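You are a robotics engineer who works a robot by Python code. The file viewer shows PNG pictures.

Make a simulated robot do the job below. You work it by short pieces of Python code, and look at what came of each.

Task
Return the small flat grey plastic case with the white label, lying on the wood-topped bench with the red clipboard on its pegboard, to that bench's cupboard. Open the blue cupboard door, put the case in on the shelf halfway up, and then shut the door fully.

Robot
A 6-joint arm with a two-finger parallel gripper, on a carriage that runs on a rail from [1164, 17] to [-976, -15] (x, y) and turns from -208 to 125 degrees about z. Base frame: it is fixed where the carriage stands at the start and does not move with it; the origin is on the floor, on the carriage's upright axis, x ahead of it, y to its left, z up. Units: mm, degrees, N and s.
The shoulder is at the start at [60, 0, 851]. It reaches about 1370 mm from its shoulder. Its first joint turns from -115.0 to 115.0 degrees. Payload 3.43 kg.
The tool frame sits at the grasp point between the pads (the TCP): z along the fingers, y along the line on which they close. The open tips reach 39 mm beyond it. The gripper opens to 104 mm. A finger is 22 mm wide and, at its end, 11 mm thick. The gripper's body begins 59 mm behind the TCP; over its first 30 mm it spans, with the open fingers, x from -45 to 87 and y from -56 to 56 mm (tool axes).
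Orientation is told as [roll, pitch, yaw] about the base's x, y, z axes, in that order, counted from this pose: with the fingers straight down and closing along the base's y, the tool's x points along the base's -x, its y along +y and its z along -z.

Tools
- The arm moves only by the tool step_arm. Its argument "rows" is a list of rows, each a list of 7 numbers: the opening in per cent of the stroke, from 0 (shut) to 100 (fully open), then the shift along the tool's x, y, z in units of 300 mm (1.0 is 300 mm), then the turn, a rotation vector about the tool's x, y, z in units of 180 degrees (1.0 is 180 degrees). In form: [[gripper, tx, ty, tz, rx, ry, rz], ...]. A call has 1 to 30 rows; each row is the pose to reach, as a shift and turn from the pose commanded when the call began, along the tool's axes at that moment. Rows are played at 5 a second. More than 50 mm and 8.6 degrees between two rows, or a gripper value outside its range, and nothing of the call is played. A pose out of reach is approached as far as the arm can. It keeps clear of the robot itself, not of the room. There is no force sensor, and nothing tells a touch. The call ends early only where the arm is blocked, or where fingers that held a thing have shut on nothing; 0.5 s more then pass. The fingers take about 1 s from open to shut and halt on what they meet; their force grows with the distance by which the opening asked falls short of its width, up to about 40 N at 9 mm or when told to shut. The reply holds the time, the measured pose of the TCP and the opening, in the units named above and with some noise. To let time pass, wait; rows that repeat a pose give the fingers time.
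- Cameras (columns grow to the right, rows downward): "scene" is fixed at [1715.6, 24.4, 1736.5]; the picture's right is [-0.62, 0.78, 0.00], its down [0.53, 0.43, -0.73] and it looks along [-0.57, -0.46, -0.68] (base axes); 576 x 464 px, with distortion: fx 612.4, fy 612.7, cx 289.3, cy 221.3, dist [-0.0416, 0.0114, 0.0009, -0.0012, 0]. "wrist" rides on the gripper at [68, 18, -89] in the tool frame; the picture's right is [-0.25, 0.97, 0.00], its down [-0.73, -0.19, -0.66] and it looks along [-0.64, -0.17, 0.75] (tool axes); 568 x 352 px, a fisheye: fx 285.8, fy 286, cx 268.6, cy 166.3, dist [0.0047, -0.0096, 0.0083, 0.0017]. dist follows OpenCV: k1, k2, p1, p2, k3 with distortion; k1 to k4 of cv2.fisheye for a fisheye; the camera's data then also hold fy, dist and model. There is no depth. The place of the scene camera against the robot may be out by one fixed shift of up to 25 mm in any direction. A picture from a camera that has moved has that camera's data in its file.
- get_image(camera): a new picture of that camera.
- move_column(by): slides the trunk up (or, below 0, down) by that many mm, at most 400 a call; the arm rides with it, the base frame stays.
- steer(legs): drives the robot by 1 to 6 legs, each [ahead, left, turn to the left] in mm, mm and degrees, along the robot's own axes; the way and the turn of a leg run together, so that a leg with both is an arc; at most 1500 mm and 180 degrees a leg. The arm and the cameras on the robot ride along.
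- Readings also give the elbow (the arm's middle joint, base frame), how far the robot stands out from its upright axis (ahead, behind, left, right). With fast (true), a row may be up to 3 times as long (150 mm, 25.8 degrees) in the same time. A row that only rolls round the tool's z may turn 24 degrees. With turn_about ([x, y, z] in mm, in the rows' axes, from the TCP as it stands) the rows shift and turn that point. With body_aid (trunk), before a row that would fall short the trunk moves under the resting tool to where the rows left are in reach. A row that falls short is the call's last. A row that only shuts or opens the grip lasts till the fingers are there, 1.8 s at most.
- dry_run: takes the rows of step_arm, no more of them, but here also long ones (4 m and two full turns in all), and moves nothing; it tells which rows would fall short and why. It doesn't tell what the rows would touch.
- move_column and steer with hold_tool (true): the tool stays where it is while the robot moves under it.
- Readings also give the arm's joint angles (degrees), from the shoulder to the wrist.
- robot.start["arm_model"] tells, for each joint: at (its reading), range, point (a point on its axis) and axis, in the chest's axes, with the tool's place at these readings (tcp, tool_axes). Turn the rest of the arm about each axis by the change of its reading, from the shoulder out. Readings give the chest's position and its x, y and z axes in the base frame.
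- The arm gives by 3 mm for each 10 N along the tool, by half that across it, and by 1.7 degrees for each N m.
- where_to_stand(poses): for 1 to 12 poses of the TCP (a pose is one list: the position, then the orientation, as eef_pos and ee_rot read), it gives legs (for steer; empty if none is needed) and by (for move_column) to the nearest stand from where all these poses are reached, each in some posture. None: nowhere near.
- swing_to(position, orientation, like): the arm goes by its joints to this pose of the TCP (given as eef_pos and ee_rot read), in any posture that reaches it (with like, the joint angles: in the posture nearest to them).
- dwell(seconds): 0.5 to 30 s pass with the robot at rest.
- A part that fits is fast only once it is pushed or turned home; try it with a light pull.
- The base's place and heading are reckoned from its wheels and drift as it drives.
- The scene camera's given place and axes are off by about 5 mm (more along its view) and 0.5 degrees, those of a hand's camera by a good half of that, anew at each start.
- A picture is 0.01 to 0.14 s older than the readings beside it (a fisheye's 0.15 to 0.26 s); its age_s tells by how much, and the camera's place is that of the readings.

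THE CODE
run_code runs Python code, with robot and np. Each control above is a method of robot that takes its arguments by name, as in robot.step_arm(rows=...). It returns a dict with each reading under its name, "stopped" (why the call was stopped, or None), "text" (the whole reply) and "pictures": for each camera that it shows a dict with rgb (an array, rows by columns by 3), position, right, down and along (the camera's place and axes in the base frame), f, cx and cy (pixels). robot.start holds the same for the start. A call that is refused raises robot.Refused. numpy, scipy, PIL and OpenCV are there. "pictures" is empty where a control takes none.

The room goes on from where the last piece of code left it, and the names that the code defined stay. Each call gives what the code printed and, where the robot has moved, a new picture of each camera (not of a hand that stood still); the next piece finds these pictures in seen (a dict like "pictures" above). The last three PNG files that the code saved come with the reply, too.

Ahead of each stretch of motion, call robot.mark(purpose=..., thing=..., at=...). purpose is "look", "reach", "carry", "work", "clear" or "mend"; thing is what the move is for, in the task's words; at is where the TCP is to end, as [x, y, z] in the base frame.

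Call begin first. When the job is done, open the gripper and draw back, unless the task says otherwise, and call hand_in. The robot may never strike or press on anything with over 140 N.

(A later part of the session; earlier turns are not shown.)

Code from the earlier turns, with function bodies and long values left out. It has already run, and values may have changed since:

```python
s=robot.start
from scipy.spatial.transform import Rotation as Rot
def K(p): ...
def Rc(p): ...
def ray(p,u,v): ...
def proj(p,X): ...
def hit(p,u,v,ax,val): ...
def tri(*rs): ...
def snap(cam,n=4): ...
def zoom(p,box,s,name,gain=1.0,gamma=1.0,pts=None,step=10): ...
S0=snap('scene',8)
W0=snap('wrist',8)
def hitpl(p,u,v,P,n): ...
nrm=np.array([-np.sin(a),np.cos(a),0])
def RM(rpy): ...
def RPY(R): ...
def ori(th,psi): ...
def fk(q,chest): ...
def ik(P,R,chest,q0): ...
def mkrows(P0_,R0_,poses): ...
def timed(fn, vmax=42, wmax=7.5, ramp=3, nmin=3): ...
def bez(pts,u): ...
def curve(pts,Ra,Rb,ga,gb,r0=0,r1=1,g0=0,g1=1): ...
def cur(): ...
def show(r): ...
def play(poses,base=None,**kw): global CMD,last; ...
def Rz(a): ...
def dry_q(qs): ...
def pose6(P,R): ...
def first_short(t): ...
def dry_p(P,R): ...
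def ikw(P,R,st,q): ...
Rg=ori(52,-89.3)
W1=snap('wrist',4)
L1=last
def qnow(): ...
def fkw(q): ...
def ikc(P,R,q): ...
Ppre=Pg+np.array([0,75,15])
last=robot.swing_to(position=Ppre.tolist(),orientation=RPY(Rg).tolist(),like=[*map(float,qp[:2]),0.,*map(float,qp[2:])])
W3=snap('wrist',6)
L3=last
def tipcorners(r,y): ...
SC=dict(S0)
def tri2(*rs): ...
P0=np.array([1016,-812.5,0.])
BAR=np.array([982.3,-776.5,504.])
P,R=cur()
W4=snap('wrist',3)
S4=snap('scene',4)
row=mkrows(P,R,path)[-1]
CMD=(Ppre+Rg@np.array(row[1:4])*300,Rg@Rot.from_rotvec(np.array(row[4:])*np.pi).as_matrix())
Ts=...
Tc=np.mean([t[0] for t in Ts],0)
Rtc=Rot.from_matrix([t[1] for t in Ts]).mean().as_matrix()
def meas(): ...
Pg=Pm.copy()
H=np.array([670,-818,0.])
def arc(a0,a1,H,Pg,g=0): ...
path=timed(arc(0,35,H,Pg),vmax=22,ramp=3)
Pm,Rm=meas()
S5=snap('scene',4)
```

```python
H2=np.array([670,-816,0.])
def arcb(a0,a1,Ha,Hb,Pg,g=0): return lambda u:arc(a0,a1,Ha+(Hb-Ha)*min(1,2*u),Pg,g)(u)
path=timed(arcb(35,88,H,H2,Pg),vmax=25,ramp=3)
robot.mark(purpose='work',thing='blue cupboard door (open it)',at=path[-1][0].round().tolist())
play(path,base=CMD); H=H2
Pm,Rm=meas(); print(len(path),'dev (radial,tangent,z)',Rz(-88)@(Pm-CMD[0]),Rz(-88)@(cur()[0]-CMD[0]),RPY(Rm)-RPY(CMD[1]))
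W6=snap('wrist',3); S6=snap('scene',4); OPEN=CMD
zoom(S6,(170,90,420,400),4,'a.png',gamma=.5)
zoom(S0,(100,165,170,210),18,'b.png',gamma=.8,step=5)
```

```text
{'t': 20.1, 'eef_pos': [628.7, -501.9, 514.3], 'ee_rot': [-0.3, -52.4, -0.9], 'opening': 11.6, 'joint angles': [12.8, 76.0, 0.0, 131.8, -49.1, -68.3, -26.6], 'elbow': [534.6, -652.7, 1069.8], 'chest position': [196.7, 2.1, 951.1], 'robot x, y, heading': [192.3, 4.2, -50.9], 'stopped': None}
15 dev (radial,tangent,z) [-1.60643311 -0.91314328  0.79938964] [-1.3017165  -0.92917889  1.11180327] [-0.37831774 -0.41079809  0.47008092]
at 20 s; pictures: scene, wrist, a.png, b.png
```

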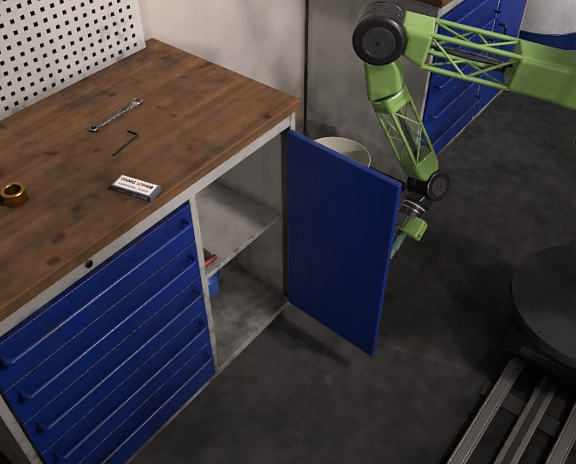

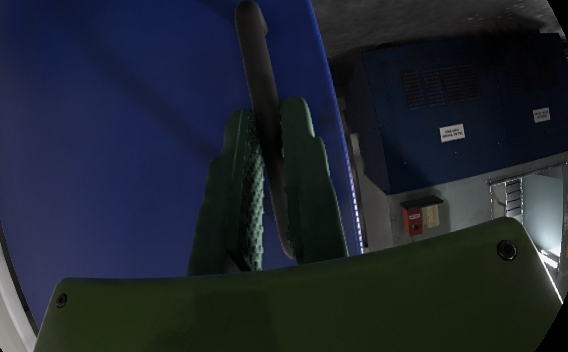

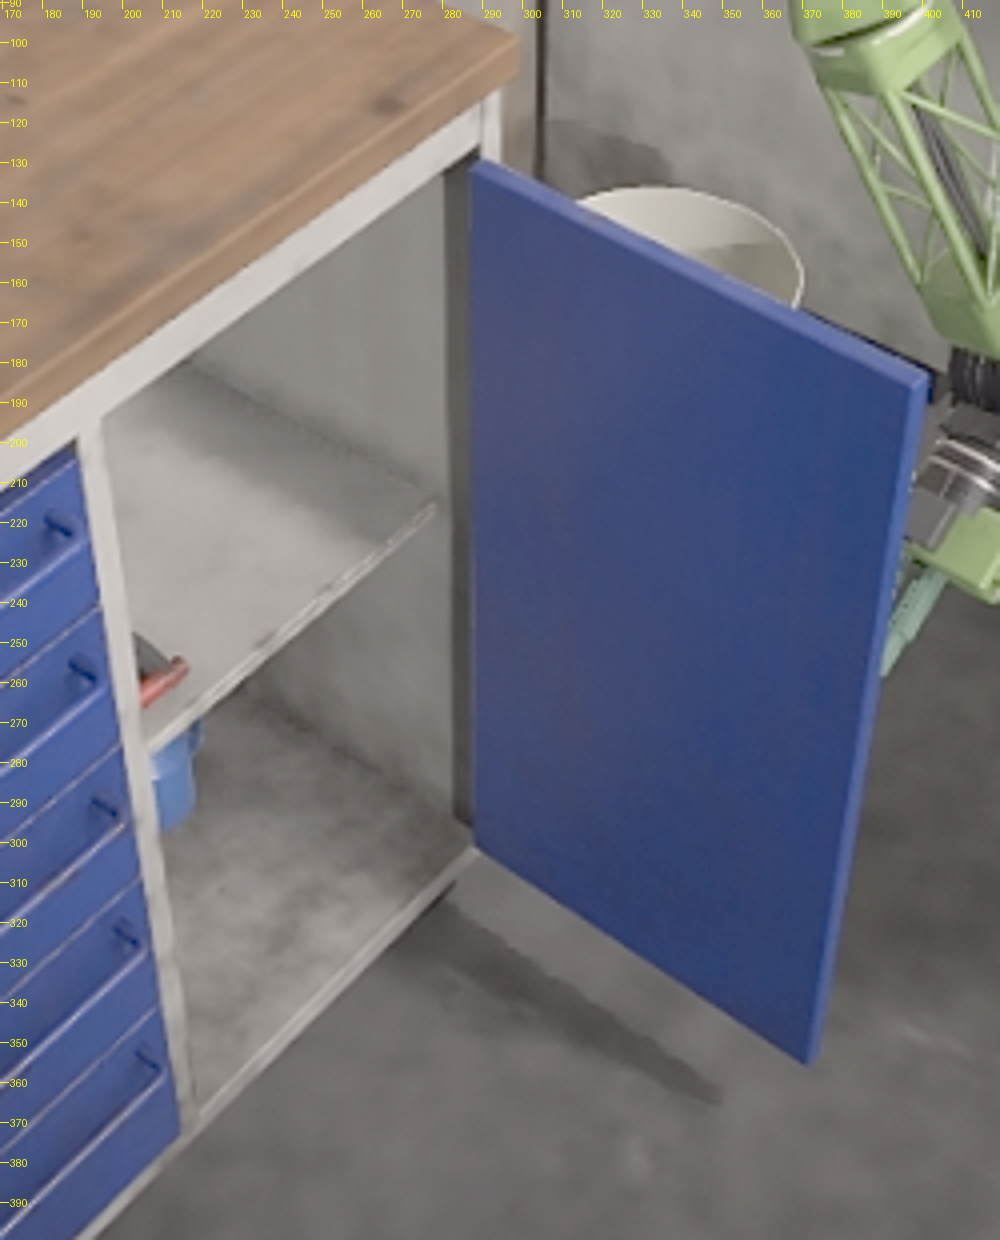

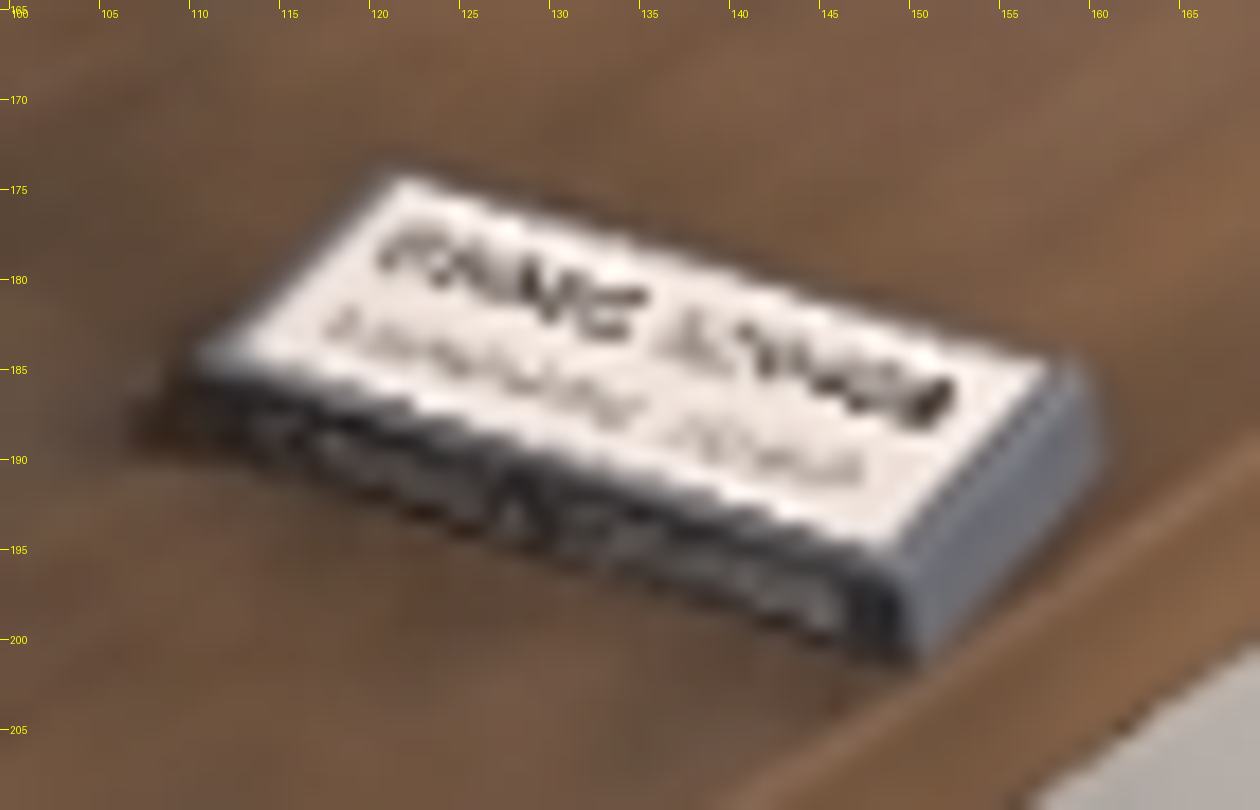

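```python
print('shelf corner',hit(SC,278.5,214.5,0,668).round(1),hit(SC,217,180,0,671).round(1))
for z in (455,): print([hit(SC,*uv,2,z).round(1) for uv in [(278.5,214.5),(207,274.5),(216,257),(205,266),(203,248)]])
for z in (895,902,909): print(z,[hit(SC,*uv,2,z).round(1) for uv in [(121,173.2),(159.3,184.3),(149.3,196.2),(110,184.7)]])
Po,Ro=OPEN
Pc=Po+np.array([-56,-4,95])
path=[(Po,Ro,42)]+timed(curve([Po,Po+[-45,1,25],Pc],Ro,Ro,42,55),vmax=35,ramp=2)
print(robot.dry_run(rows=mkrows(*CMD,path))['text'])
robot.mark(purpose='clear',thing='blue cupboard door (handle)',at=Pc.round().tolist())
play(path,base=CMD)
```

```text
shelf corner [ 668.  -863.1  466.3] [  671.  -1118.2   474.2]
[array([ 658.5, -871.1,  455. ]), array([ 974.9, -869.2,  455. ]), array([ 910.3, -896.2,  455. ]), array([ 955.2, -896.2,  455. ]), array([ 907.7, -950.9,  455. ])]
895 [array([1139.4, -914.2,  895. ]), array([1113.1, -820.1,  895. ]), array([1152.8, -807.4,  895. ]), array([1179.9, -901.8,  895. ])]
902 [array([1144.4, -906.3,  902. ]), array([1118.3, -813. ,  902. ]), array([1157.6, -800.4,  902. ]), array([1184.5, -894. ,  902. ])]
909 [array([1149.3, -898.4,  909. ]), array([1123.4, -805.9,  909. ]), array([1162.5, -793.3,  909. ]), array([1189.1, -886.2,  909. ])]
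every row is in reach
{'t': 22.2, 'eef_pos': [570.4, -502.9, 608.2], 'ee_rot': [0.2, -52.0, -1.4], 'opening': 57.2, 'joint angles': [18.9, 67.6, 0.0, 139.7, -53.8, -65.5, -27.9], 'elbow': [460.4, -657.9, 1170.7], 'chest position': [196.8, 2.0, 951.0], 'robot x, y, heading': [192.3, 4.2, -51.0], 'stopped': None}
at 22 s; pictures: scene, wrist
```

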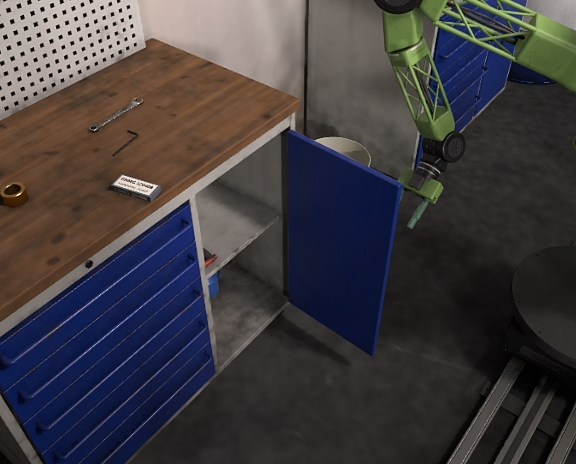

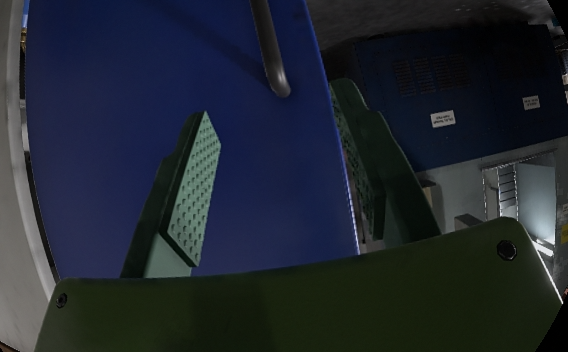

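```python
def boxpts(x,y,z,n=4): return np.array([[a,b,c] for a in np.linspace(*x,n) for b in np.linspace(*y,n) for c in np.linspace(*z,n)])
def handpts(g):
    w=g*.52
    return np.vstack([boxpts((-11,11),(w,w+15),(-59,39)),boxpts((-11,11),(-w-15,-w),(-59,39)),boxpts((-24,24),(-58,58),(-110,-59)),boxpts((-45,0),(-22,22),(-110,-59)),boxpts((58,92),(3,38),(-112,-78)),boxpts((-35,35),(-35,35),(-170,-110))])
def dbox(X,lo,hi):
    d=np.maximum(np.array(lo)-X,X-np.array(hi)); return np.linalg.norm(np.maximum(d,0),axis=1)+np.minimum(d.max(1),0)
ZS=466; ZT=886
def obst(X,a):
    D=(X-H)@Rz(a+.7)
    return dict(door=dbox(D,(0,-20,105),(350,1,805)),top=dbox(X,(640,-1360,858),(1800,-800,ZT)),rail=dbox(X,(645,-1360,803),(1800,-815,860)),
      side=dbox(X,(645,-1360,90),(670,-817,860)),drw=dbox(X,(1018,-1360,90),(1800,-808,860)),dh=dbox(X,(1060,-810,200),(1800,-770,790)),shelf=dbox(X,(668,-1360,ZS-12),(1020,-858,ZS)),red=dbox(X,(910,-1050,ZS),(1020,-880,ZS+40)))
def check(path,a=88,extra=None,q=None):
    q=qnow() if q is None else q
    for P,R,g in path:
        q,e=ikc(P,R,q); pts=fkw(q)[2]
        X=handpts(g) if extra is None else np.vstack([handpts(40),extra])
        X=X@R.T+P; r=np.zeros(len(X))
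        for A,B,rad in [(pts[1],pts[2],85),(pts[2],pts[3],75),(pts[3],pts[4],60)]:
            X=np.vstack([X,np.linspace(A,B,15)]); r=np.r_[r,np.full(15,rad)]
        d={k:(v-r).min() for k,v in obst(X,a).items()}; ks=sorted(d,key=d.get)[:3]
        print(np.round(P),q.round(),round(e,1),[(k,int(d[k])) for k in ks])
    return q
Ck=np.array([1151.2,-853.4,902]); psi=-74.2; ax=np.array([np.cos(np.radians(psi)),np.sin(np.radians(psi)),0]); Rk=ori(45,psi)
Ppk=Ck-ax*115+[0,0,68]
P,R=CMD
path=timed(curve([P,[560,-540,860],[570,-590,1000],[760,-600,960],[1060,-660,985],Ppk],R,Rk,55,72,r0=.1,r1=.9),vmax=44,ramp=3)
print(len(path)); check(path); print(robot.dry_run(rows=mkrows(*CMD,path))['text'])
```

```text
23
[ 571. -506.  620.] [ 19.  66. 140. -54. -65. -27.] 0.0 [('door', 67), ('top', 216), ('rail', 242)]
[ 570. -510.  644.] [ 19.  64. 141. -55. -64. -26.] 0.0 [('door', 68), ('top', 237), ('rail', 263)]
[ 569. -516.  679.] [ 20.  60. 141. -57. -62. -23.] 0.0 [('door', 68), ('side', 259), ('top', 266)]
[ 570. -523.  720.] [ 20.  55. 142. -59. -60. -19.] 0.0 [('door', 68), ('side', 251), ('top', 256)]
[ 572. -531.  761.] [ 19.  51. 143. -57. -58. -14.] 0.0 [('door', 63), ('side', 241), ('top', 241)]
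[ 577. -540.  802.] [ 18.  46. 143. -55. -56.  -9.] 0.0 [('door', 54), ('top', 223), ('rail', 228)]
[ 588. -550.  841.] [ 17.  41. 143. -52. -53.  -3.] 0.0 [('door', 45), ('top', 201), ('rail', 214)]
[ 606. -561.  877.] [ 14.  37. 141. -47. -49.   2.] 0.0 [('door', 50), ('top', 183), ('rail', 199)]
[ 633. -572.  907.] [ 11.  34. 139. -41. -45.   7.] 0.0 [('door', 69), ('top', 169), ('rail', 187)]
[ 667. -583.  929.] [  7.  32. 136. -34. -39.  10.] 0.0 [('door', 90), ('top', 159), ('rail', 179)]
[ 704. -594.  945.] [  3.  31. 133. -26. -34.  11.] 0.0 [('door', 104), ('top', 151), ('rail', 174)]
[ 744. -604.  955.] [ -1.  31. 129. -17. -29.   9.] 0.0 [('door', 120), ('top', 145), ('rail', 169)]
[ 784. -614.  962.] [ -4.  32. 124.  -5. -24.   4.] 0.0 [('top', 138), ('door', 141), ('rail', 164)]
[ 824. -624.  967.] [ -7.  33. 120.   9. -21.  -4.] 0.0 [('top', 132), ('door', 156), ('rail', 158)]
[ 865. -634.  970.] [-10.  35. 114.  27. -18. -17.] 0.0 [('top', 125), ('rail', 152), ('door', 180)]
[ 905. -644.  973.] [-12.  37. 109.  49. -16. -34.] 0.0 [('top', 119), ('rail', 146), ('drw', 190)]
[ 945. -656.  974.] [-14.  39. 103.  71. -17. -53.] 0.0 [('top', 111), ('rail', 139), ('drw', 164)]
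[ 985. -669.  975.] [-15.  42.  96.  90. -20. -69.] 0.0 [('top', 103), ('rail', 132), ('drw', 141)]
[1025. -683.  975.] [-17.  45.  88. 105. -25. -80.] 0.0 [('top', 94), ('drw', 122), ('rail', 123)]
[1063. -700.  975.] [-18.  48.  80. 116. -30. -88.] 0.0 [('top', 84), ('drw', 108), ('rail', 113)]
[1094. -719.  973.] [-18.  51.  73. 121. -33. -94.] 0.0 [('top', 70), ('drw', 96), ('rail', 100)]
[1112. -734.  971.] [-18.  53.  68. 125. -34. -98.] 0.0 [('top', 59), ('drw', 86), ('rail', 89)]
[1120. -743.  970.] [ -18.   54.   66.  126.  -35. -100.] 0.0 [('top', 54), ('drw', 81), ('rail', 84)]
every row is in reach
at 22 s; pictures: scene, wrist
```

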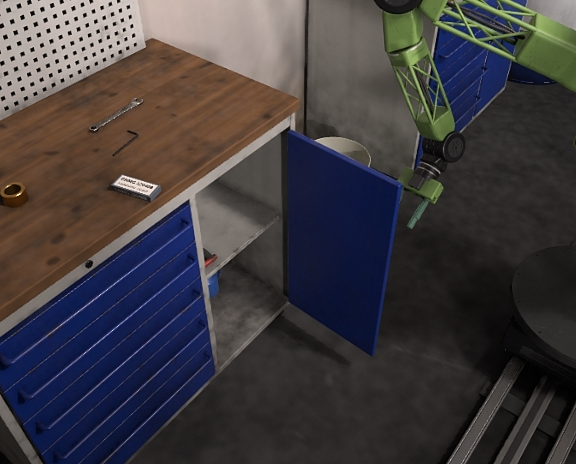

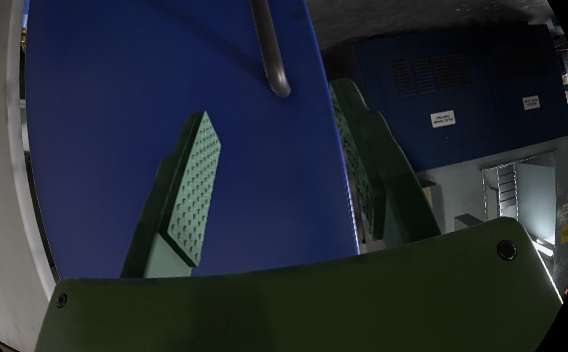

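```python
def curve2(pts,ths,psis,gs): return lambda u:(bez(pts,u),ori(float(bez(ths,u)),float(bez(psis,u))),float(bez(gs,u)))
psi0=RPY(R)[2]
path=timed(curve2([P,[560,-540,860],[570,-590,1000],[760,-600,960],[1060,-660,985],Ppk],[52,52,56,60,56,45],[psi0,psi0,-25,-55,psi,psi],[55,72]),vmax=44,ramp=3)
print(len(path)); check(path); t=robot.dry_run(rows=mkrows(*CMD,path))['text']; print(t)
assert 'every' in t
robot.mark(purpose='reach',thing='small flat grey plastic case',at=Ppk.round().tolist())
play(path,base=CMD)
W7=snap('wrist',6); S7=snap('scene',6); L7=last
ck=np.array([hit(SC,*uv,2,902) for uv in [(121,173.2),(159.3,184.3),(149.3,196.2),(110,184.7)]])
zoom(W7,(180,0,360,140),7,'a.png',gamma=.7,pts=proj(W7,ck))
zoom(S7,(90,110,250,220),8,'b.png',gamma=.7,pts=proj(SC,tipcorners(L7,last['opening']/2+8)+tipcorners(L7,-last['opening']/2)))
```

```text
23
[ 571. -506.  620.] [ 19.  66. 140. -54. -65. -27.] 0.0 [('door', 67), ('top', 216), ('rail', 242)]
[ 570. -510.  644.] [ 19.  64. 141. -55. -64. -26.] 0.0 [('door', 67), ('top', 237), ('rail', 263)]
[ 569. -516.  679.] [ 20.  60. 142. -56. -63. -23.] 0.0 [('door', 68), ('side', 259), ('top', 267)]
[ 570. -523.  720.] [ 20.  56. 143. -57. -61. -19.] 0.0 [('door', 66), ('side', 250), ('top', 258)]
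[ 572. -531.  761.] [ 20.  51. 143. -57. -60. -15.] 0.0 [('door', 62), ('side', 241), ('top', 242)]
[ 577. -540.  802.] [ 19.  47. 143. -56. -58. -10.] 0.0 [('door', 54), ('top', 223), ('rail', 228)]
[ 588. -550.  841.] [ 18.  42. 143. -53. -57.  -5.] 0.0 [('door', 46), ('top', 200), ('rail', 214)]
[ 606. -561.  877.] [ 15.  38. 142. -48. -55.  -1.] 0.0 [('door', 50), ('top', 183), ('rail', 198)]
[ 633. -572.  907.] [ 12.  35. 141. -40. -52.   3.] 0.0 [('door', 70), ('top', 169), ('rail', 187)]
[ 667. -583.  929.] [  7.  34. 139. -31. -49.   5.] 0.0 [('door', 93), ('top', 159), ('rail', 180)]
[ 704. -594.  945.] [  3.  33. 136. -20. -45.   5.] 0.0 [('door', 109), ('top', 152), ('rail', 175)]
[ 744. -604.  955.] [ -1.  33. 132.  -9. -41.   3.] 0.0 [('door', 117), ('top', 146), ('rail', 170)]
[ 784. -614.  962.] [ -5.  33. 128.   2. -37.  -1.] 0.0 [('door', 124), ('top', 140), ('rail', 165)]
[ 824. -624.  967.] [ -8.  35. 123.  15. -34.  -7.] 0.0 [('top', 134), ('door', 142), ('rail', 160)]
[ 865. -634.  970.] [-11.  36. 117.  28. -31. -15.] 0.0 [('top', 128), ('rail', 154), ('door', 170)]
[ 905. -644.  973.] [-13.  38. 111.  41. -29. -24.] 0.0 [('top', 121), ('rail', 147), ('drw', 188)]
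[ 945. -656.  974.] [-15.  40. 105.  56. -27. -36.] 0.0 [('top', 113), ('rail', 140), ('drw', 167)]
[ 985. -669.  975.] [-17.  42.  98.  72. -27. -49.] 0.0 [('top', 105), ('rail', 132), ('drw', 142)]
[1025. -683.  975.] [-18.  45.  91.  87. -28. -62.] 0.0 [('top', 94), ('drw', 122), ('rail', 123)]
[1063. -700.  975.] [-18.  48.  83. 101. -30. -75.] 0.0 [('top', 82), ('drw', 107), ('rail', 111)]
[1094. -719.  973.] [-18.  51.  75. 114. -32. -87.] 0.0 [('top', 70), ('drw', 95), ('rail', 99)]
[1112. -734.  971.] [-18.  53.  69. 122. -34. -96.] 0.0 [('top', 59), ('drw', 86), ('rail', 89)]
[1120. -743.  970.] [ -18.   54.   66.  126.  -35. -100.] 0.0 [('top', 54), ('drw', 81), ('rail', 84)]
every row is in reach
{'t': 27.3, 'eef_pos': [1120.3, -742.7, 969.1], 'ee_rot': [0.4, -45.2, -74.5], 'opening': 75.2, 'joint angles': [-17.6, 54.6, 0.0, 65.9, 125.9, -34.9, -99.9], 'elbow': [727.5, -366.3, 1313.3], 'chest position': [196.7, 2.0, 951.0], 'robot x, y, heading': [192.3, 4.2, -51.0], 'stopped': None}
at 27 s; pictures: scene, wrist, a.png, b.png
```

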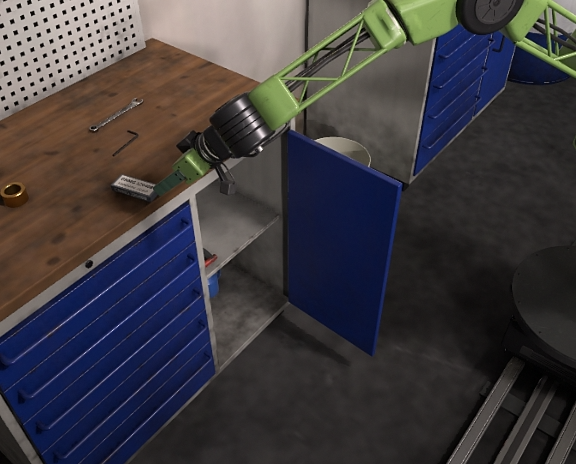

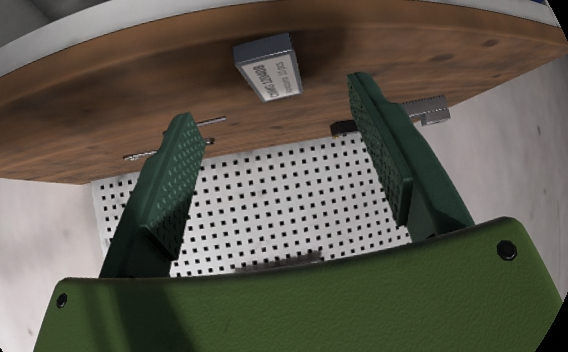

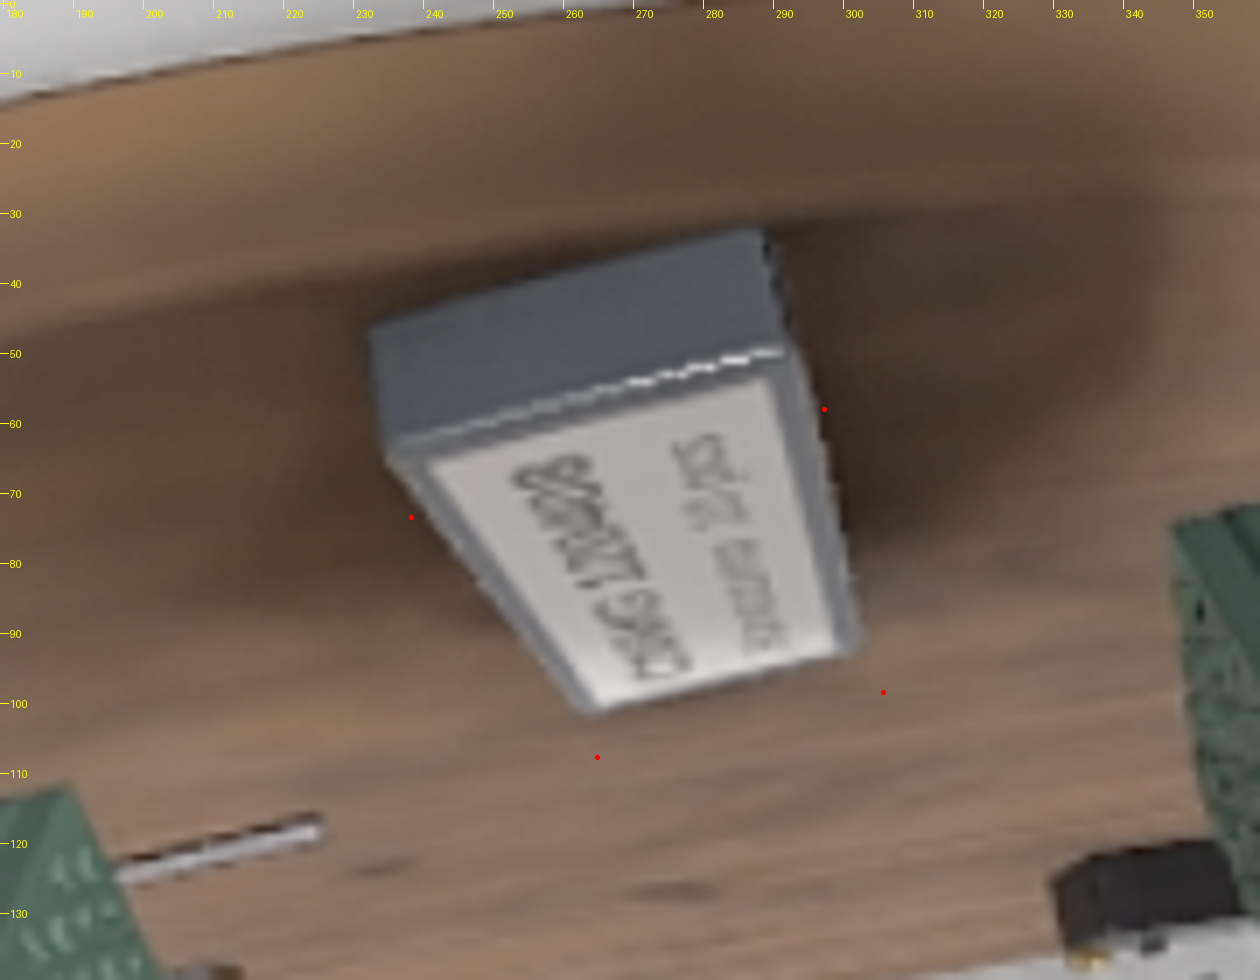

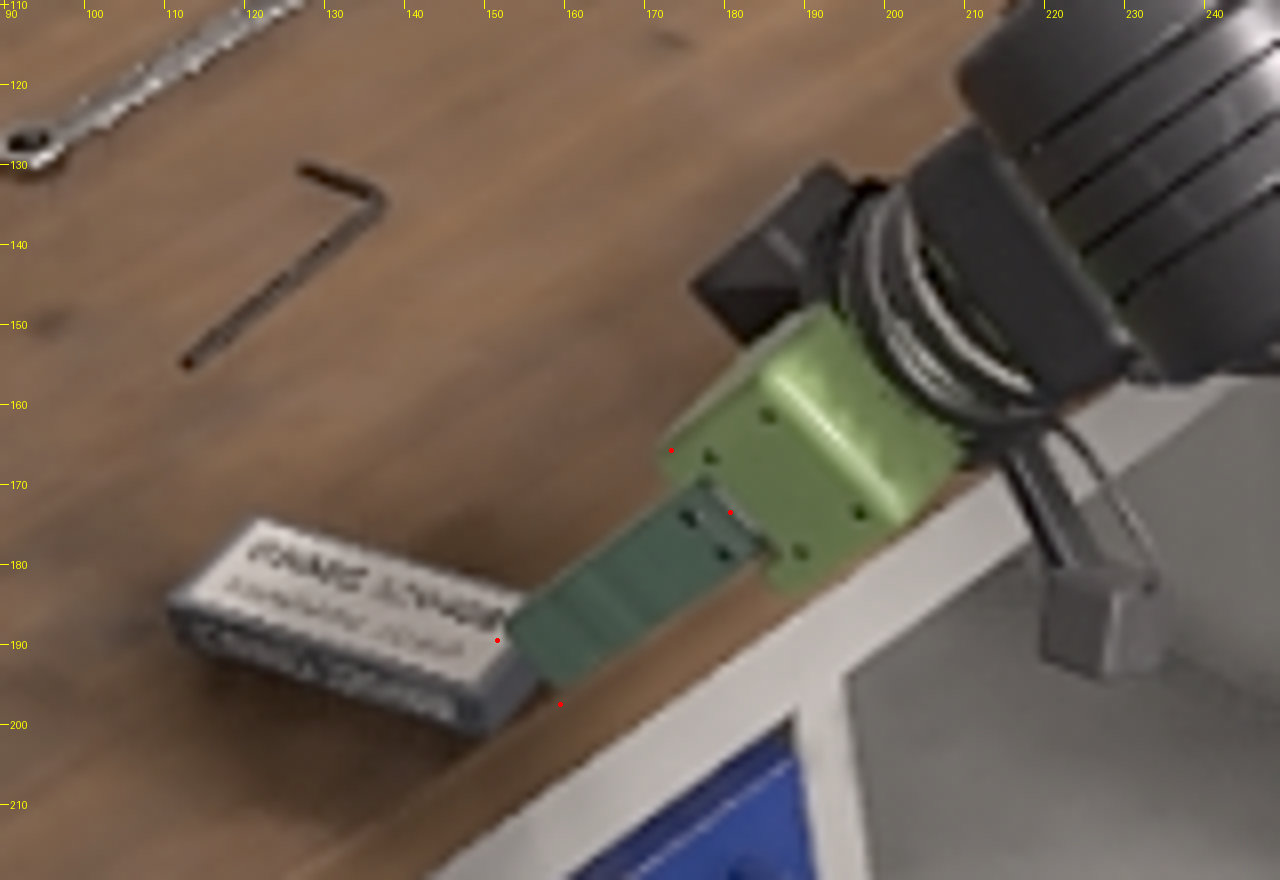

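```python
es=[]
for X,uv in zip(tipcorners(L7,L7['opening']/2+8),[(152.3,188),(159.2,195.6)]):
    o,d=ray(S0,*uv); es.append((X-o)-d*((X-o)@d))
SB=dict(S0); SB['position']=S0['position']+np.mean(es,0); print(np.round(es,1))
print(proj(W7,tipcorners(L7,37.6)+tipcorners(L7,-37.6)))
prs=dict(farR=((121,173.2),(262.5,102.5)),nearR=((159.3,184.3),(234.3,64)),nearL=((149.3,196.2),(293,49)),farL=((110,184.7),(302.5,93)),botR=((161.2,190),(231.6,46.5)),botL=((150.6,201.8),(288.5,31.3)))
for du,dv in [(0,0),(-2,2)]:
    T={k:tri(ray(SB,*a),ray(W7,b[0]+du,b[1]+dv)) for k,(a,b) in prs.items()}
    for k,v in T.items(): print(k,v[0].round(1),np.round(v[1],1))
    top=np.array([T[k][0] for k in ['farR','nearR','nearL','farL']]); d=(top[0]+top[3]-top[1]-top[2])/2
    print(top.mean(0),np.linalg.norm(d),np.degrees(np.arctan2(d[1],d[0])),np.linalg.norm(top[1]-top[2]))
    print('wrist only',np.mean([hit(W7,prs[k][1][0]+du,prs[k][1][1]+dv,2,top[:,2].mean()) for k in ['farR','nearR','nearL','farL']],0))
zoom(W7,(160,60,480,290),4,'a.png',gamma=.8,step=20)
```

```text
[[ 13.5   2.1 -11.9]
 [ 12.7   3.8 -12.7]]
[[344.20313015 109.00123793]
 [339.0109515   70.5875914 ]
 [207.91954101 138.37764014]
 [192.55876404 105.01277235]]
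farR [1143.5 -909.8  895.1] [0.2 0.2]
nearR [1116.5 -817.4  893.1] [0.9 0.9]
nearL [1156.7 -803.5  894.1] [0.9 0.9]
farL [1183.6 -897.9  894.8] [0.2 0.2]
botR [1116.7 -813.9  879.9] [0.4 0.4]
botL [1156.7 -802.9  879.5] [0.5 0.5]
[1150.06384023 -857.13663284  894.2901207 ] 97.18873280159237 -73.91769356452089 42.56626733530826
wrist only [1150.28795906 -856.42059561  894.2901207 ]
farR [1142.1 -911.2  895.4] [1.2 1.2]
nearR [1115.4 -818.6  892.9] [0.1 0.1]
nearL [1155.8 -804.8  894. ] [0. 0.]
farL [1182.3 -899.4  895. ] [1.2 1.2]
botR [1115.6 -815.3  879.6] [0.5 0.5]
botL [1155.8 -804.3  879.2] [0.3 0.3]
[1148.90289023 -858.49136807  894.29947611] 97.2638377646637 -74.12710990760392 42.74700988955139
wrist only [1149.02271988 -860.64228032  894.29947611]
at 27 s; pictures: a.png
```

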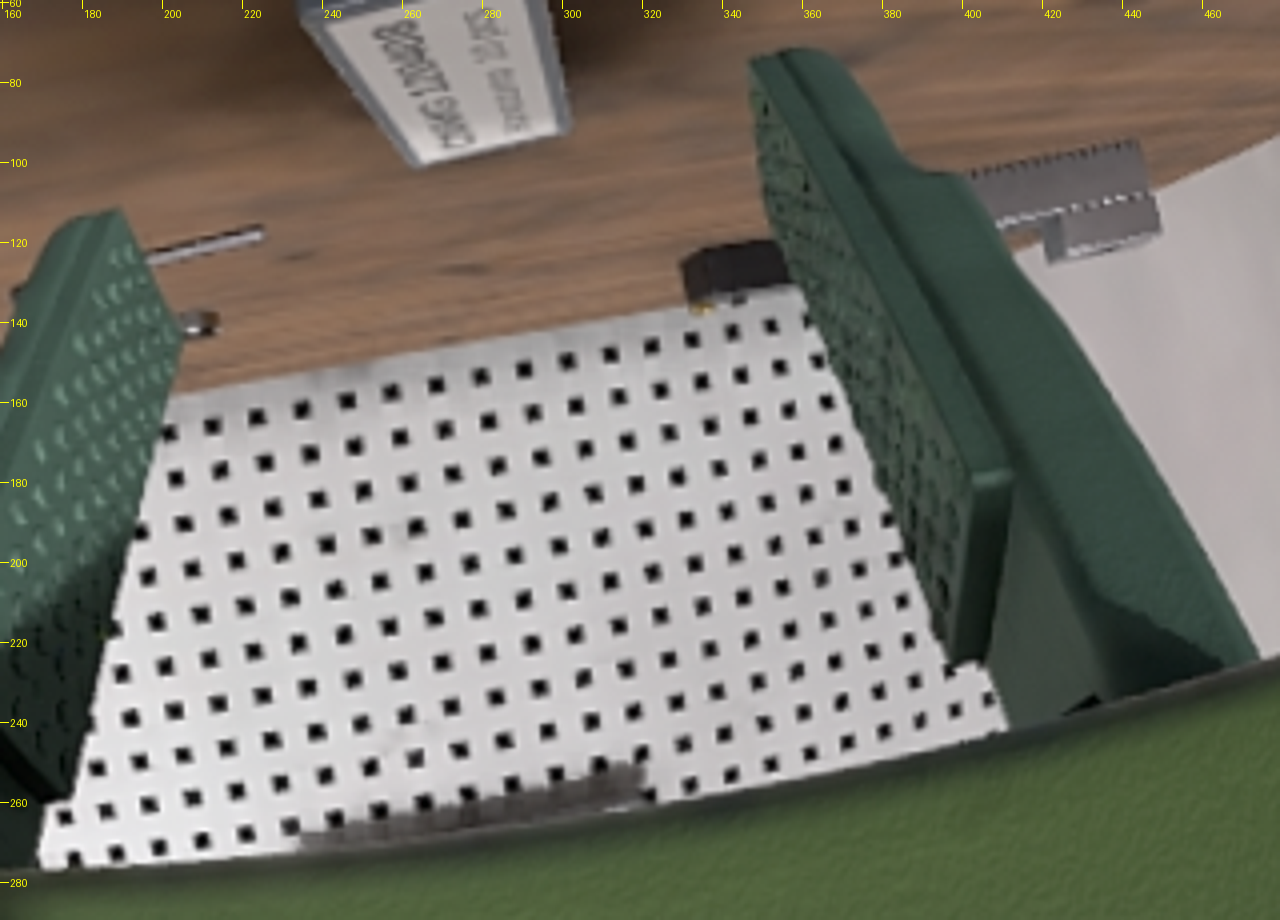

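```python
ZT=879.6; Ck=np.array([1149.8,-857.3,894.3])
Pk=Ck-ax*21; Pk[2]=ZT+35.4+2.7
P,R=CMD
path=timed(curve([P,Pk-ax*25+[0,0,32],Pk],R,Rk,72,62),vmax=26,ramp=2)
check(path)
robot.mark(purpose='reach',thing='small flat grey plastic case',at=Pk.round().tolist())
play(path,base=CMD)
W8=snap('wrist',6); S8=snap('scene',6); L8=last
zoom(W8,(160,0,400,180),5,'a.png',gamma=.6,step=20,pts=proj(W8,[T[k][0]+[1.1,1.3,0] for k in T]))
zoom(S8,(90,120,220,220),9,'b.png',gamma=.7)
```

```text
[1122. -752.  967.] [ -17.   55.   64.  127.  -35. -102.] 0.0 [('top', 54), ('drw', 75), ('rail', 77)]
[1127. -771.  961.] [ -17.   57.   61.  129.  -36. -104.] 0.0 [('top', 45), ('drw', 65), ('rail', 66)]
[1133. -794.  951.] [ -16.   59.   57.  131.  -36. -107.] 0.0 [('top', 35), ('rail', 55), ('drw', 55)]
[1138. -815.  938.] [ -15.   61.   53.  133.  -37. -110.] 0.0 [('top', 23), ('rail', 42), ('drw', 42)]
[1142. -831.  925.] [ -14.   63.   50.  134.  -37. -112.] 0.0 [('top', 10), ('rail', 29), ('drw', 29)]
[1144. -837.  918.] [ -14.   64.   49.  135.  -37. -113.] 0.0 [('top', 2), ('rail', 22), ('drw', 22)]
{'t': 29.0, 'eef_pos': [1142.7, -835.8, 918.5], 'ee_rot': [0.2, -45.0, -74.6], 'opening': 66.1, 'joint angles': [-14.2, 64.1, 0.0, 49.3, 134.6, -37.1, -112.3], 'elbow': [747.6, -428.2, 1210.1], 'chest position': [196.6, 2.1, 951.0], 'robot x, y, heading': [192.3, 4.2, -51.0], 'stopped': None}
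at 29 s; pictures: scene, wrist, a.png, b.png
```

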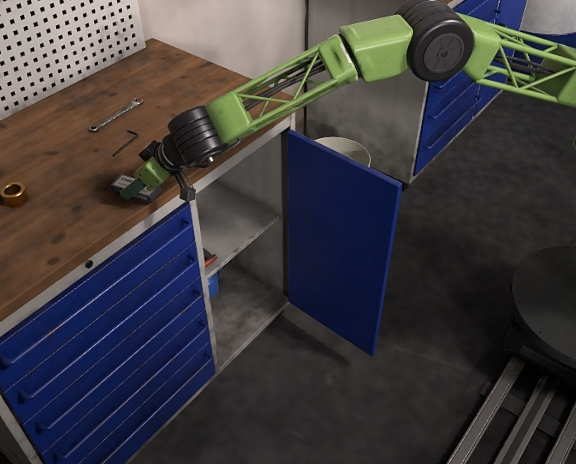

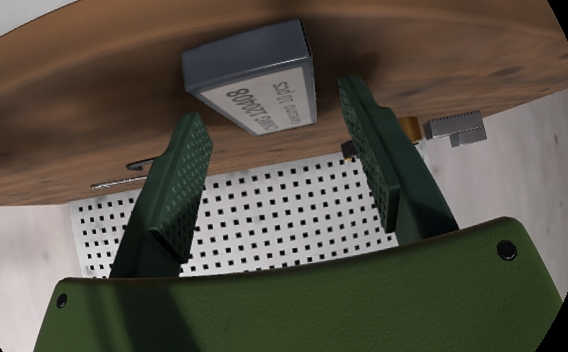

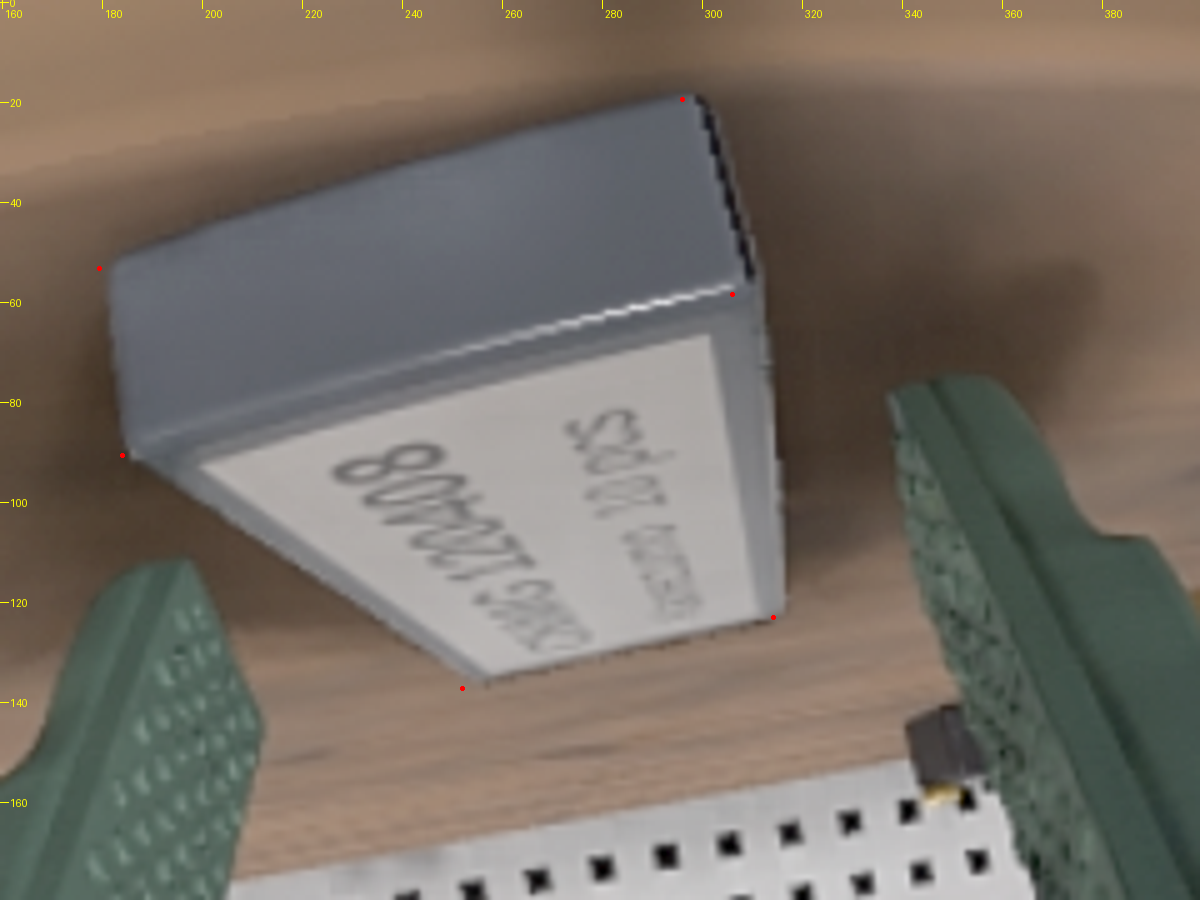

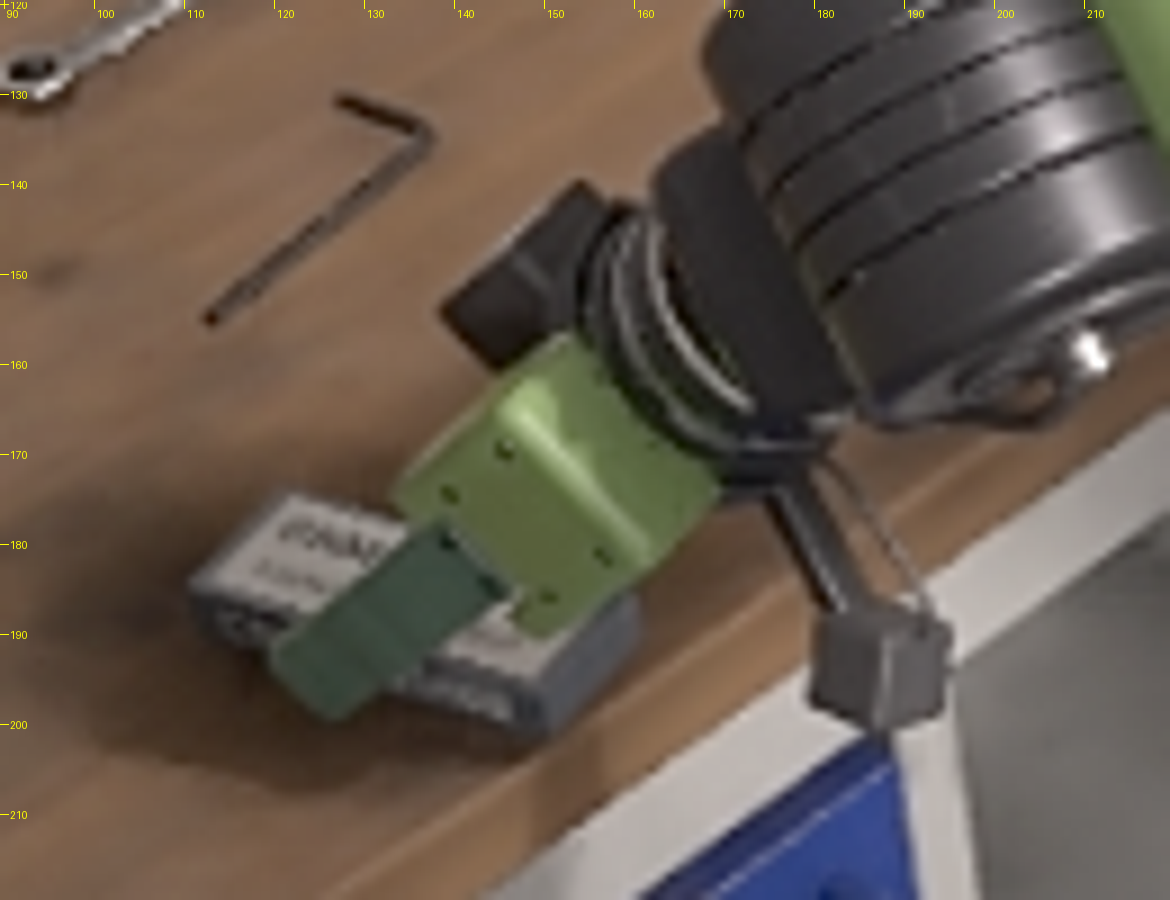

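```python
for uv in [(197,111),(337,78)]:
    print(hitpl(W8,*uv,np.array(L8['eef_pos'])+ax*19.8,ax).round(1))
p8=dict(farR=(255,137),nearR=(184.5,90.5),nearL=(311,56),farL=(317,122.5),botR=(181,52),botL=(300,17.5))
for k in p8: print(k,tri(ray(W8,*p8[k]),ray(SB,*prs[k][0]))[0].round(1))
lat=np.cross([0,0,1],ax)
casepts=np.array([Ck+ax*a+lat*b+[0,0,c] for a in (-49,0,49) for b in (-21.5,21.5) for c in (-15,0)])
caseT=(casepts-Pk)@Rk
Pps=np.array([835,-712,548.]); Rs=ori(45,-89.3)
def seq(*fs): return lambda u:fs[min(int(u*len(fs)),len(fs)-1)](u*len(fs)-min(int(u*len(fs)),len(fs)-1))
carry=timed(curve2([Pk,Pk+[0,0,110],[1080,-690,1010],[900,-660,900],[835,-690,640],Pps],[45,45],[psi,psi,-85,-89.3,-89.3],[30,30]),vmax=36,ramp=4)
print(len(carry)); q=check(carry,extra=caseT); print(robot.dry_run(rows=mkrows(*CMD,carry))['text'])
check([(np.array([x,-915,ZS+38]),Rs,30) for x in (800,820,840)],extra=caseT,q=q)
```

```text
[1114.8 -864.3  885.9]
[1183.4 -844.9  886. ]
farR [1144.7 -908.2  896.3]
nearR [1116.2 -817.9  893.1]
nearL [1157.6 -802.2  895.1]
farL [1184.5 -896.5  895.6]
botR [1117.1 -813.6  880. ]
botL [1157.5 -801.6  880.4]
22
[1144. -837.  926.] [ -14.   64.   49.  135.  -38. -113.] 0.0 [('top', 7), ('rail', 27), ('drw', 27)]
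[1143. -834.  941.] [ -14.   63.   49.  136.  -38. -114.] 0.0 [('top', 23), ('rail', 42), ('drw', 42)]
[1137. -824.  962.] [ -15.   61.   51.  135.  -39. -113.] 0.0 [('top', 43), ('rail', 63), ('drw', 63)]
[1120. -802.  978.] [ -15.   58.   57.  132.  -38. -108.] 0.0 [('top', 59), ('rail', 79), ('drw', 79)]
[1096. -776.  979.] [ -16.   55.   65.  127.  -37. -101.] 0.0 [('top', 60), ('rail', 80), ('drw', 80)]
[1070. -754.  969.] [-16.  52.  72. 122. -35. -93.] 0.0 [('top', 50), ('rail', 70), ('drw', 70)]
[1043. -736.  952.] [-16.  51.  78. 116. -34. -85.] 0.0 [('top', 34), ('drw', 53), ('rail', 54)]
[1018. -721.  931.] [-16.  50.  83. 110. -33. -77.] 0.0 [('top', 14), ('drw', 37), ('rail', 39)]
[ 994. -710.  907.] [-16.  49.  88. 104. -33. -69.] 0.0 [('top', 17), ('drw', 32), ('rail', 33)]
[ 971. -702.  881.] [-16.  50.  92.  98. -32. -61.] 0.0 [('top', 26), ('rail', 41), ('drw', 42)]
[ 949. -696.  853.] [-15.  50.  95.  93. -32. -54.] 0.0 [('top', 43), ('rail', 47), ('drw', 60)]
[ 929. -692.  823.] [-15.  51.  98.  87. -33. -47.] 0.0 [('rail', 51), ('top', 68), ('drw', 78)]
[ 911. -690.  792.] [-14.  53. 100.  81. -33. -40.] 0.0 [('rail', 64), ('drw', 95), ('top', 97)]
[ 894. -689.  760.] [-14.  54. 102.  76. -34. -34.] 0.0 [('rail', 86), ('drw', 110), ('top', 122)]
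[ 880. -690.  728.] [-13.  56. 103.  72. -35. -28.] 0.0 [('rail', 112), ('door', 122), ('drw', 124)]
[ 866. -691.  694.] [-13.  59. 103.  68. -36. -24.] 0.0 [('door', 109), ('drw', 136), ('rail', 137)]
[ 855. -694.  660.] [-12.  61. 104.  65. -37. -20.] 0.0 [('door', 92), ('drw', 146), ('rail', 147)]
[ 846. -698.  626.] [-11.  64. 103.  62. -38. -16.] 0.0 [('door', 79), ('red', 144), ('shelf', 150)]
[ 839. -703.  595.] [-11.  66. 102.  60. -38. -14.] 0.0 [('door', 70), ('shelf', 123), ('red', 127)]
[ 836. -707.  571.] [-10.  68. 101.  58. -39. -13.] 0.0 [('door', 65), ('shelf', 104), ('red', 118)]
[ 835. -710.  556.] [-10.  69. 101.  58. -39. -12.] 0.0 [('door', 62), ('shelf', 93), ('red', 113)]
[ 835. -712.  548.] [-10.  70. 100.  58. -39. -12.] 0.0 [('door', 62), ('shelf', 87), ('red', 111)]
every row is in reach
[ 800 -915  504] [  1.  77.  79.  62. -29. -31.] 0.0 [('shelf', 0), ('door', 2), ('rail', 37)]
[ 820 -915  504] [  0.  78.  76.  66. -29. -34.] 0.0 [('shelf', 0), ('door', 17), ('rail', 40)]
[ 840 -915  504] [ -1.  79.  74.  70. -28. -38.] 0.0 [('shelf', 0), ('door', 30), ('red', 33)]
at 29 s; pictures: scene, wrist
```

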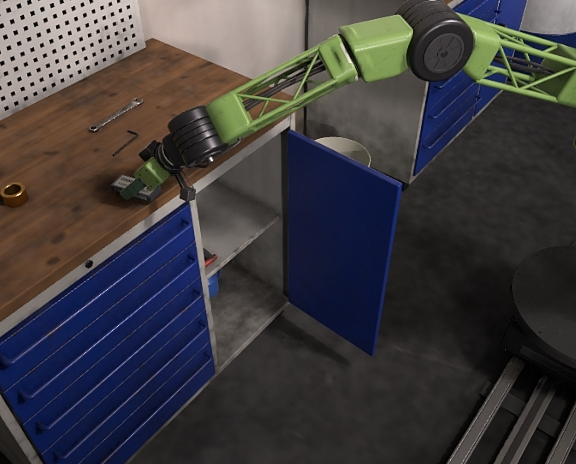

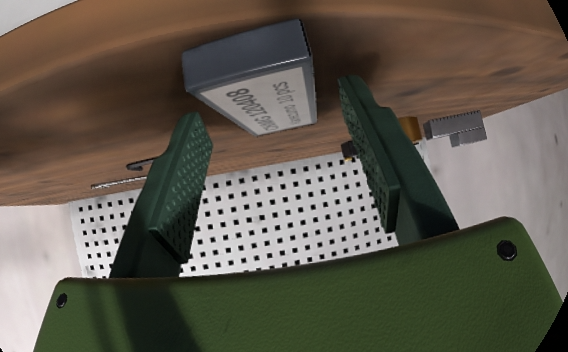

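```python
Pk2=Pk+[0.6,0,-2.5]
robot.mark(purpose='reach',thing='small flat grey plastic case',at=Pk2.round().tolist())
play([(Pk2,Rk,54),(Pk2,Rk,28)],base=CMD)
W9=snap('wrist',6); L9=last
caseT=(casepts-Pk2)@Rk
Pps=np.array([858,-716,548.]); psis=-96; Rs=ori(45,psis)
carry=timed(curve2([Pk2,Pk2+[0,0,110],[1090,-665,1030],[915,-640,920],[862,-690,640],Pps],[45,45],[psi,psi,-85,psis,psis],[28,28]),vmax=36,ramp=4)
print(len(carry)); q=check(carry,extra=caseT); print(robot.dry_run(rows=mkrows(*CMD,carry))['text'])
```

```text
{'t': 29.9, 'eef_pos': [1144.3, -836.0, 914.6], 'ee_rot': [0.2, -45.0, -74.6], 'opening': 42.1, 'joint angles': [-14.2, 64.4, 0.0, 49.1, 134.5, -37.1, -112.3], 'elbow': [749.6, -425.6, 1209.0], 'chest position': [196.7, 2.1, 951.0], 'robot x, y, heading': [192.3, 4.2, -51.0], 'stopped': None}
23
[1145. -837.  923.] [ -14.   64.   49.  135.  -38. -113.] 0.0 [('top', 7), ('rail', 26), ('drw', 26)]
[1144. -834.  938.] [ -14.   63.   49.  136.  -38. -114.] 0.0 [('top', 22), ('rail', 42), ('drw', 42)]
[1139. -824.  958.] [ -15.   61.   51.  135.  -39. -113.] 0.0 [('top', 42), ('rail', 62), ('drw', 62)]
[1128. -803.  977.] [ -15.   58.   55.  133.  -39. -109.] 0.0 [('top', 61), ('rail', 81), ('drw', 81)]
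[1108. -776.  985.] [ -16.   55.   62.  129.  -38. -103.] 0.0 [('top', 69), ('rail', 89), ('drw', 89)]
[1085. -750.  981.] [-17.  53.  69. 124. -37. -95.] 0.0 [('top', 65), ('rail', 85), ('drw', 85)]
[1061. -729.  969.] [-17.  51.  75. 119. -37. -88.] 0.0 [('top', 53), ('drw', 73), ('rail', 74)]
[1037. -712.  950.] [-17.  50.  80. 115. -36. -80.] 0.0 [('top', 38), ('drw', 59), ('rail', 62)]
[1014. -700.  928.] [-17.  49.  85. 110. -36. -73.] 0.0 [('top', 30), ('drw', 51), ('rail', 53)]
[ 992. -691.  903.] [-17.  49.  89. 105. -35. -66.] 0.0 [('top', 37), ('drw', 49), ('rail', 53)]
[ 972. -685.  875.] [-17.  50.  92. 101. -35. -59.] 0.0 [('top', 44), ('drw', 58), ('rail', 59)]
[ 954. -681.  846.] [-17.  51.  95.  96. -35. -53.] 0.0 [('top', 58), ('rail', 63), ('drw', 70)]
[ 937. -680.  816.] [-16.  52.  97.  92. -36. -47.] 0.0 [('rail', 65), ('top', 80), ('drw', 83)]
[ 921. -680.  785.] [-16.  54.  98.  88. -36. -42.] 0.0 [('rail', 75), ('drw', 96), ('top', 106)]
[ 908. -681.  753.] [-15.  56.  99.  85. -36. -37.] 0.0 [('rail', 94), ('drw', 107), ('dh', 128)]
[ 895. -684.  721.] [-15.  58. 100.  82. -37. -32.] 0.0 [('drw', 117), ('rail', 119), ('dh', 139)]
[ 885. -688.  688.] [-14.  60. 100.  79. -37. -29.] 0.0 [('drw', 126), ('door', 134), ('rail', 141)]
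[ 876. -693.  655.] [-14.  62.  99.  76. -38. -25.] 0.0 [('door', 125), ('drw', 133), ('rail', 149)]
[ 868. -699.  622.] [-13.  65.  99.  74. -38. -23.] 0.0 [('door', 113), ('drw', 137), ('red', 138)]
[ 863. -705.  593.] [-12.  67.  97.  73. -38. -21.] 0.0 [('door', 104), ('red', 119), ('shelf', 121)]
[ 860. -710.  570.] [-12.  69.  96.  72. -39. -20.] 0.0 [('door', 98), ('shelf', 102), ('red', 108)]
[ 858. -714.  555.] [-12.  70.  96.  71. -39. -19.] 0.0 [('shelf', 90), ('door', 95), ('red', 102)]
[ 858. -716.  548.] [-12.  71.  95.  71. -39. -19.] 0.0 [('shelf', 84), ('door', 94), ('red', 100)]
every row is in reach
at 30 s; pictures: scene, wrist
```

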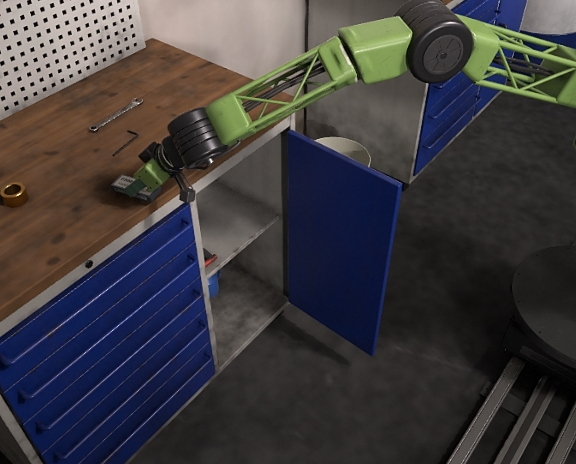

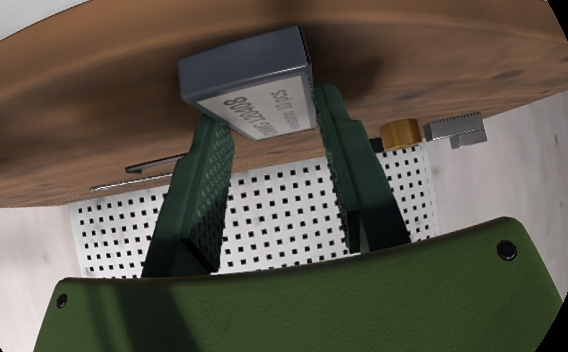

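```python
robot.mark(purpose='carry',thing='small flat grey plastic case',at=Pps.round().tolist())
play(carry,base=CMD)
W10=snap('wrist',6); S10=snap('scene',6); L10=last
zoom(W10,(0,0,568,290),3,'a.png',gamma=.6,step=20)
zoom(S10,(180,170,330,320),7,'b.png',gamma=.55)
```

```text
{'t': 34.9, 'eef_pos': [857.1, -715.8, 547.3], 'ee_rot': [-0.1, -44.8, -95.8], 'opening': 42.1, 'joint angles': [-11.6, 70.8, 0.0, 95.0, 71.0, -38.6, -19.4], 'elbow': [749.9, -464.8, 1135.7], 'chest position': [196.7, 2.0, 951.0], 'robot x, y, heading': [192.3, 4.2, -51.0], 'stopped': None}
at 35 s; pictures: scene, wrist, a.png, b.png
```

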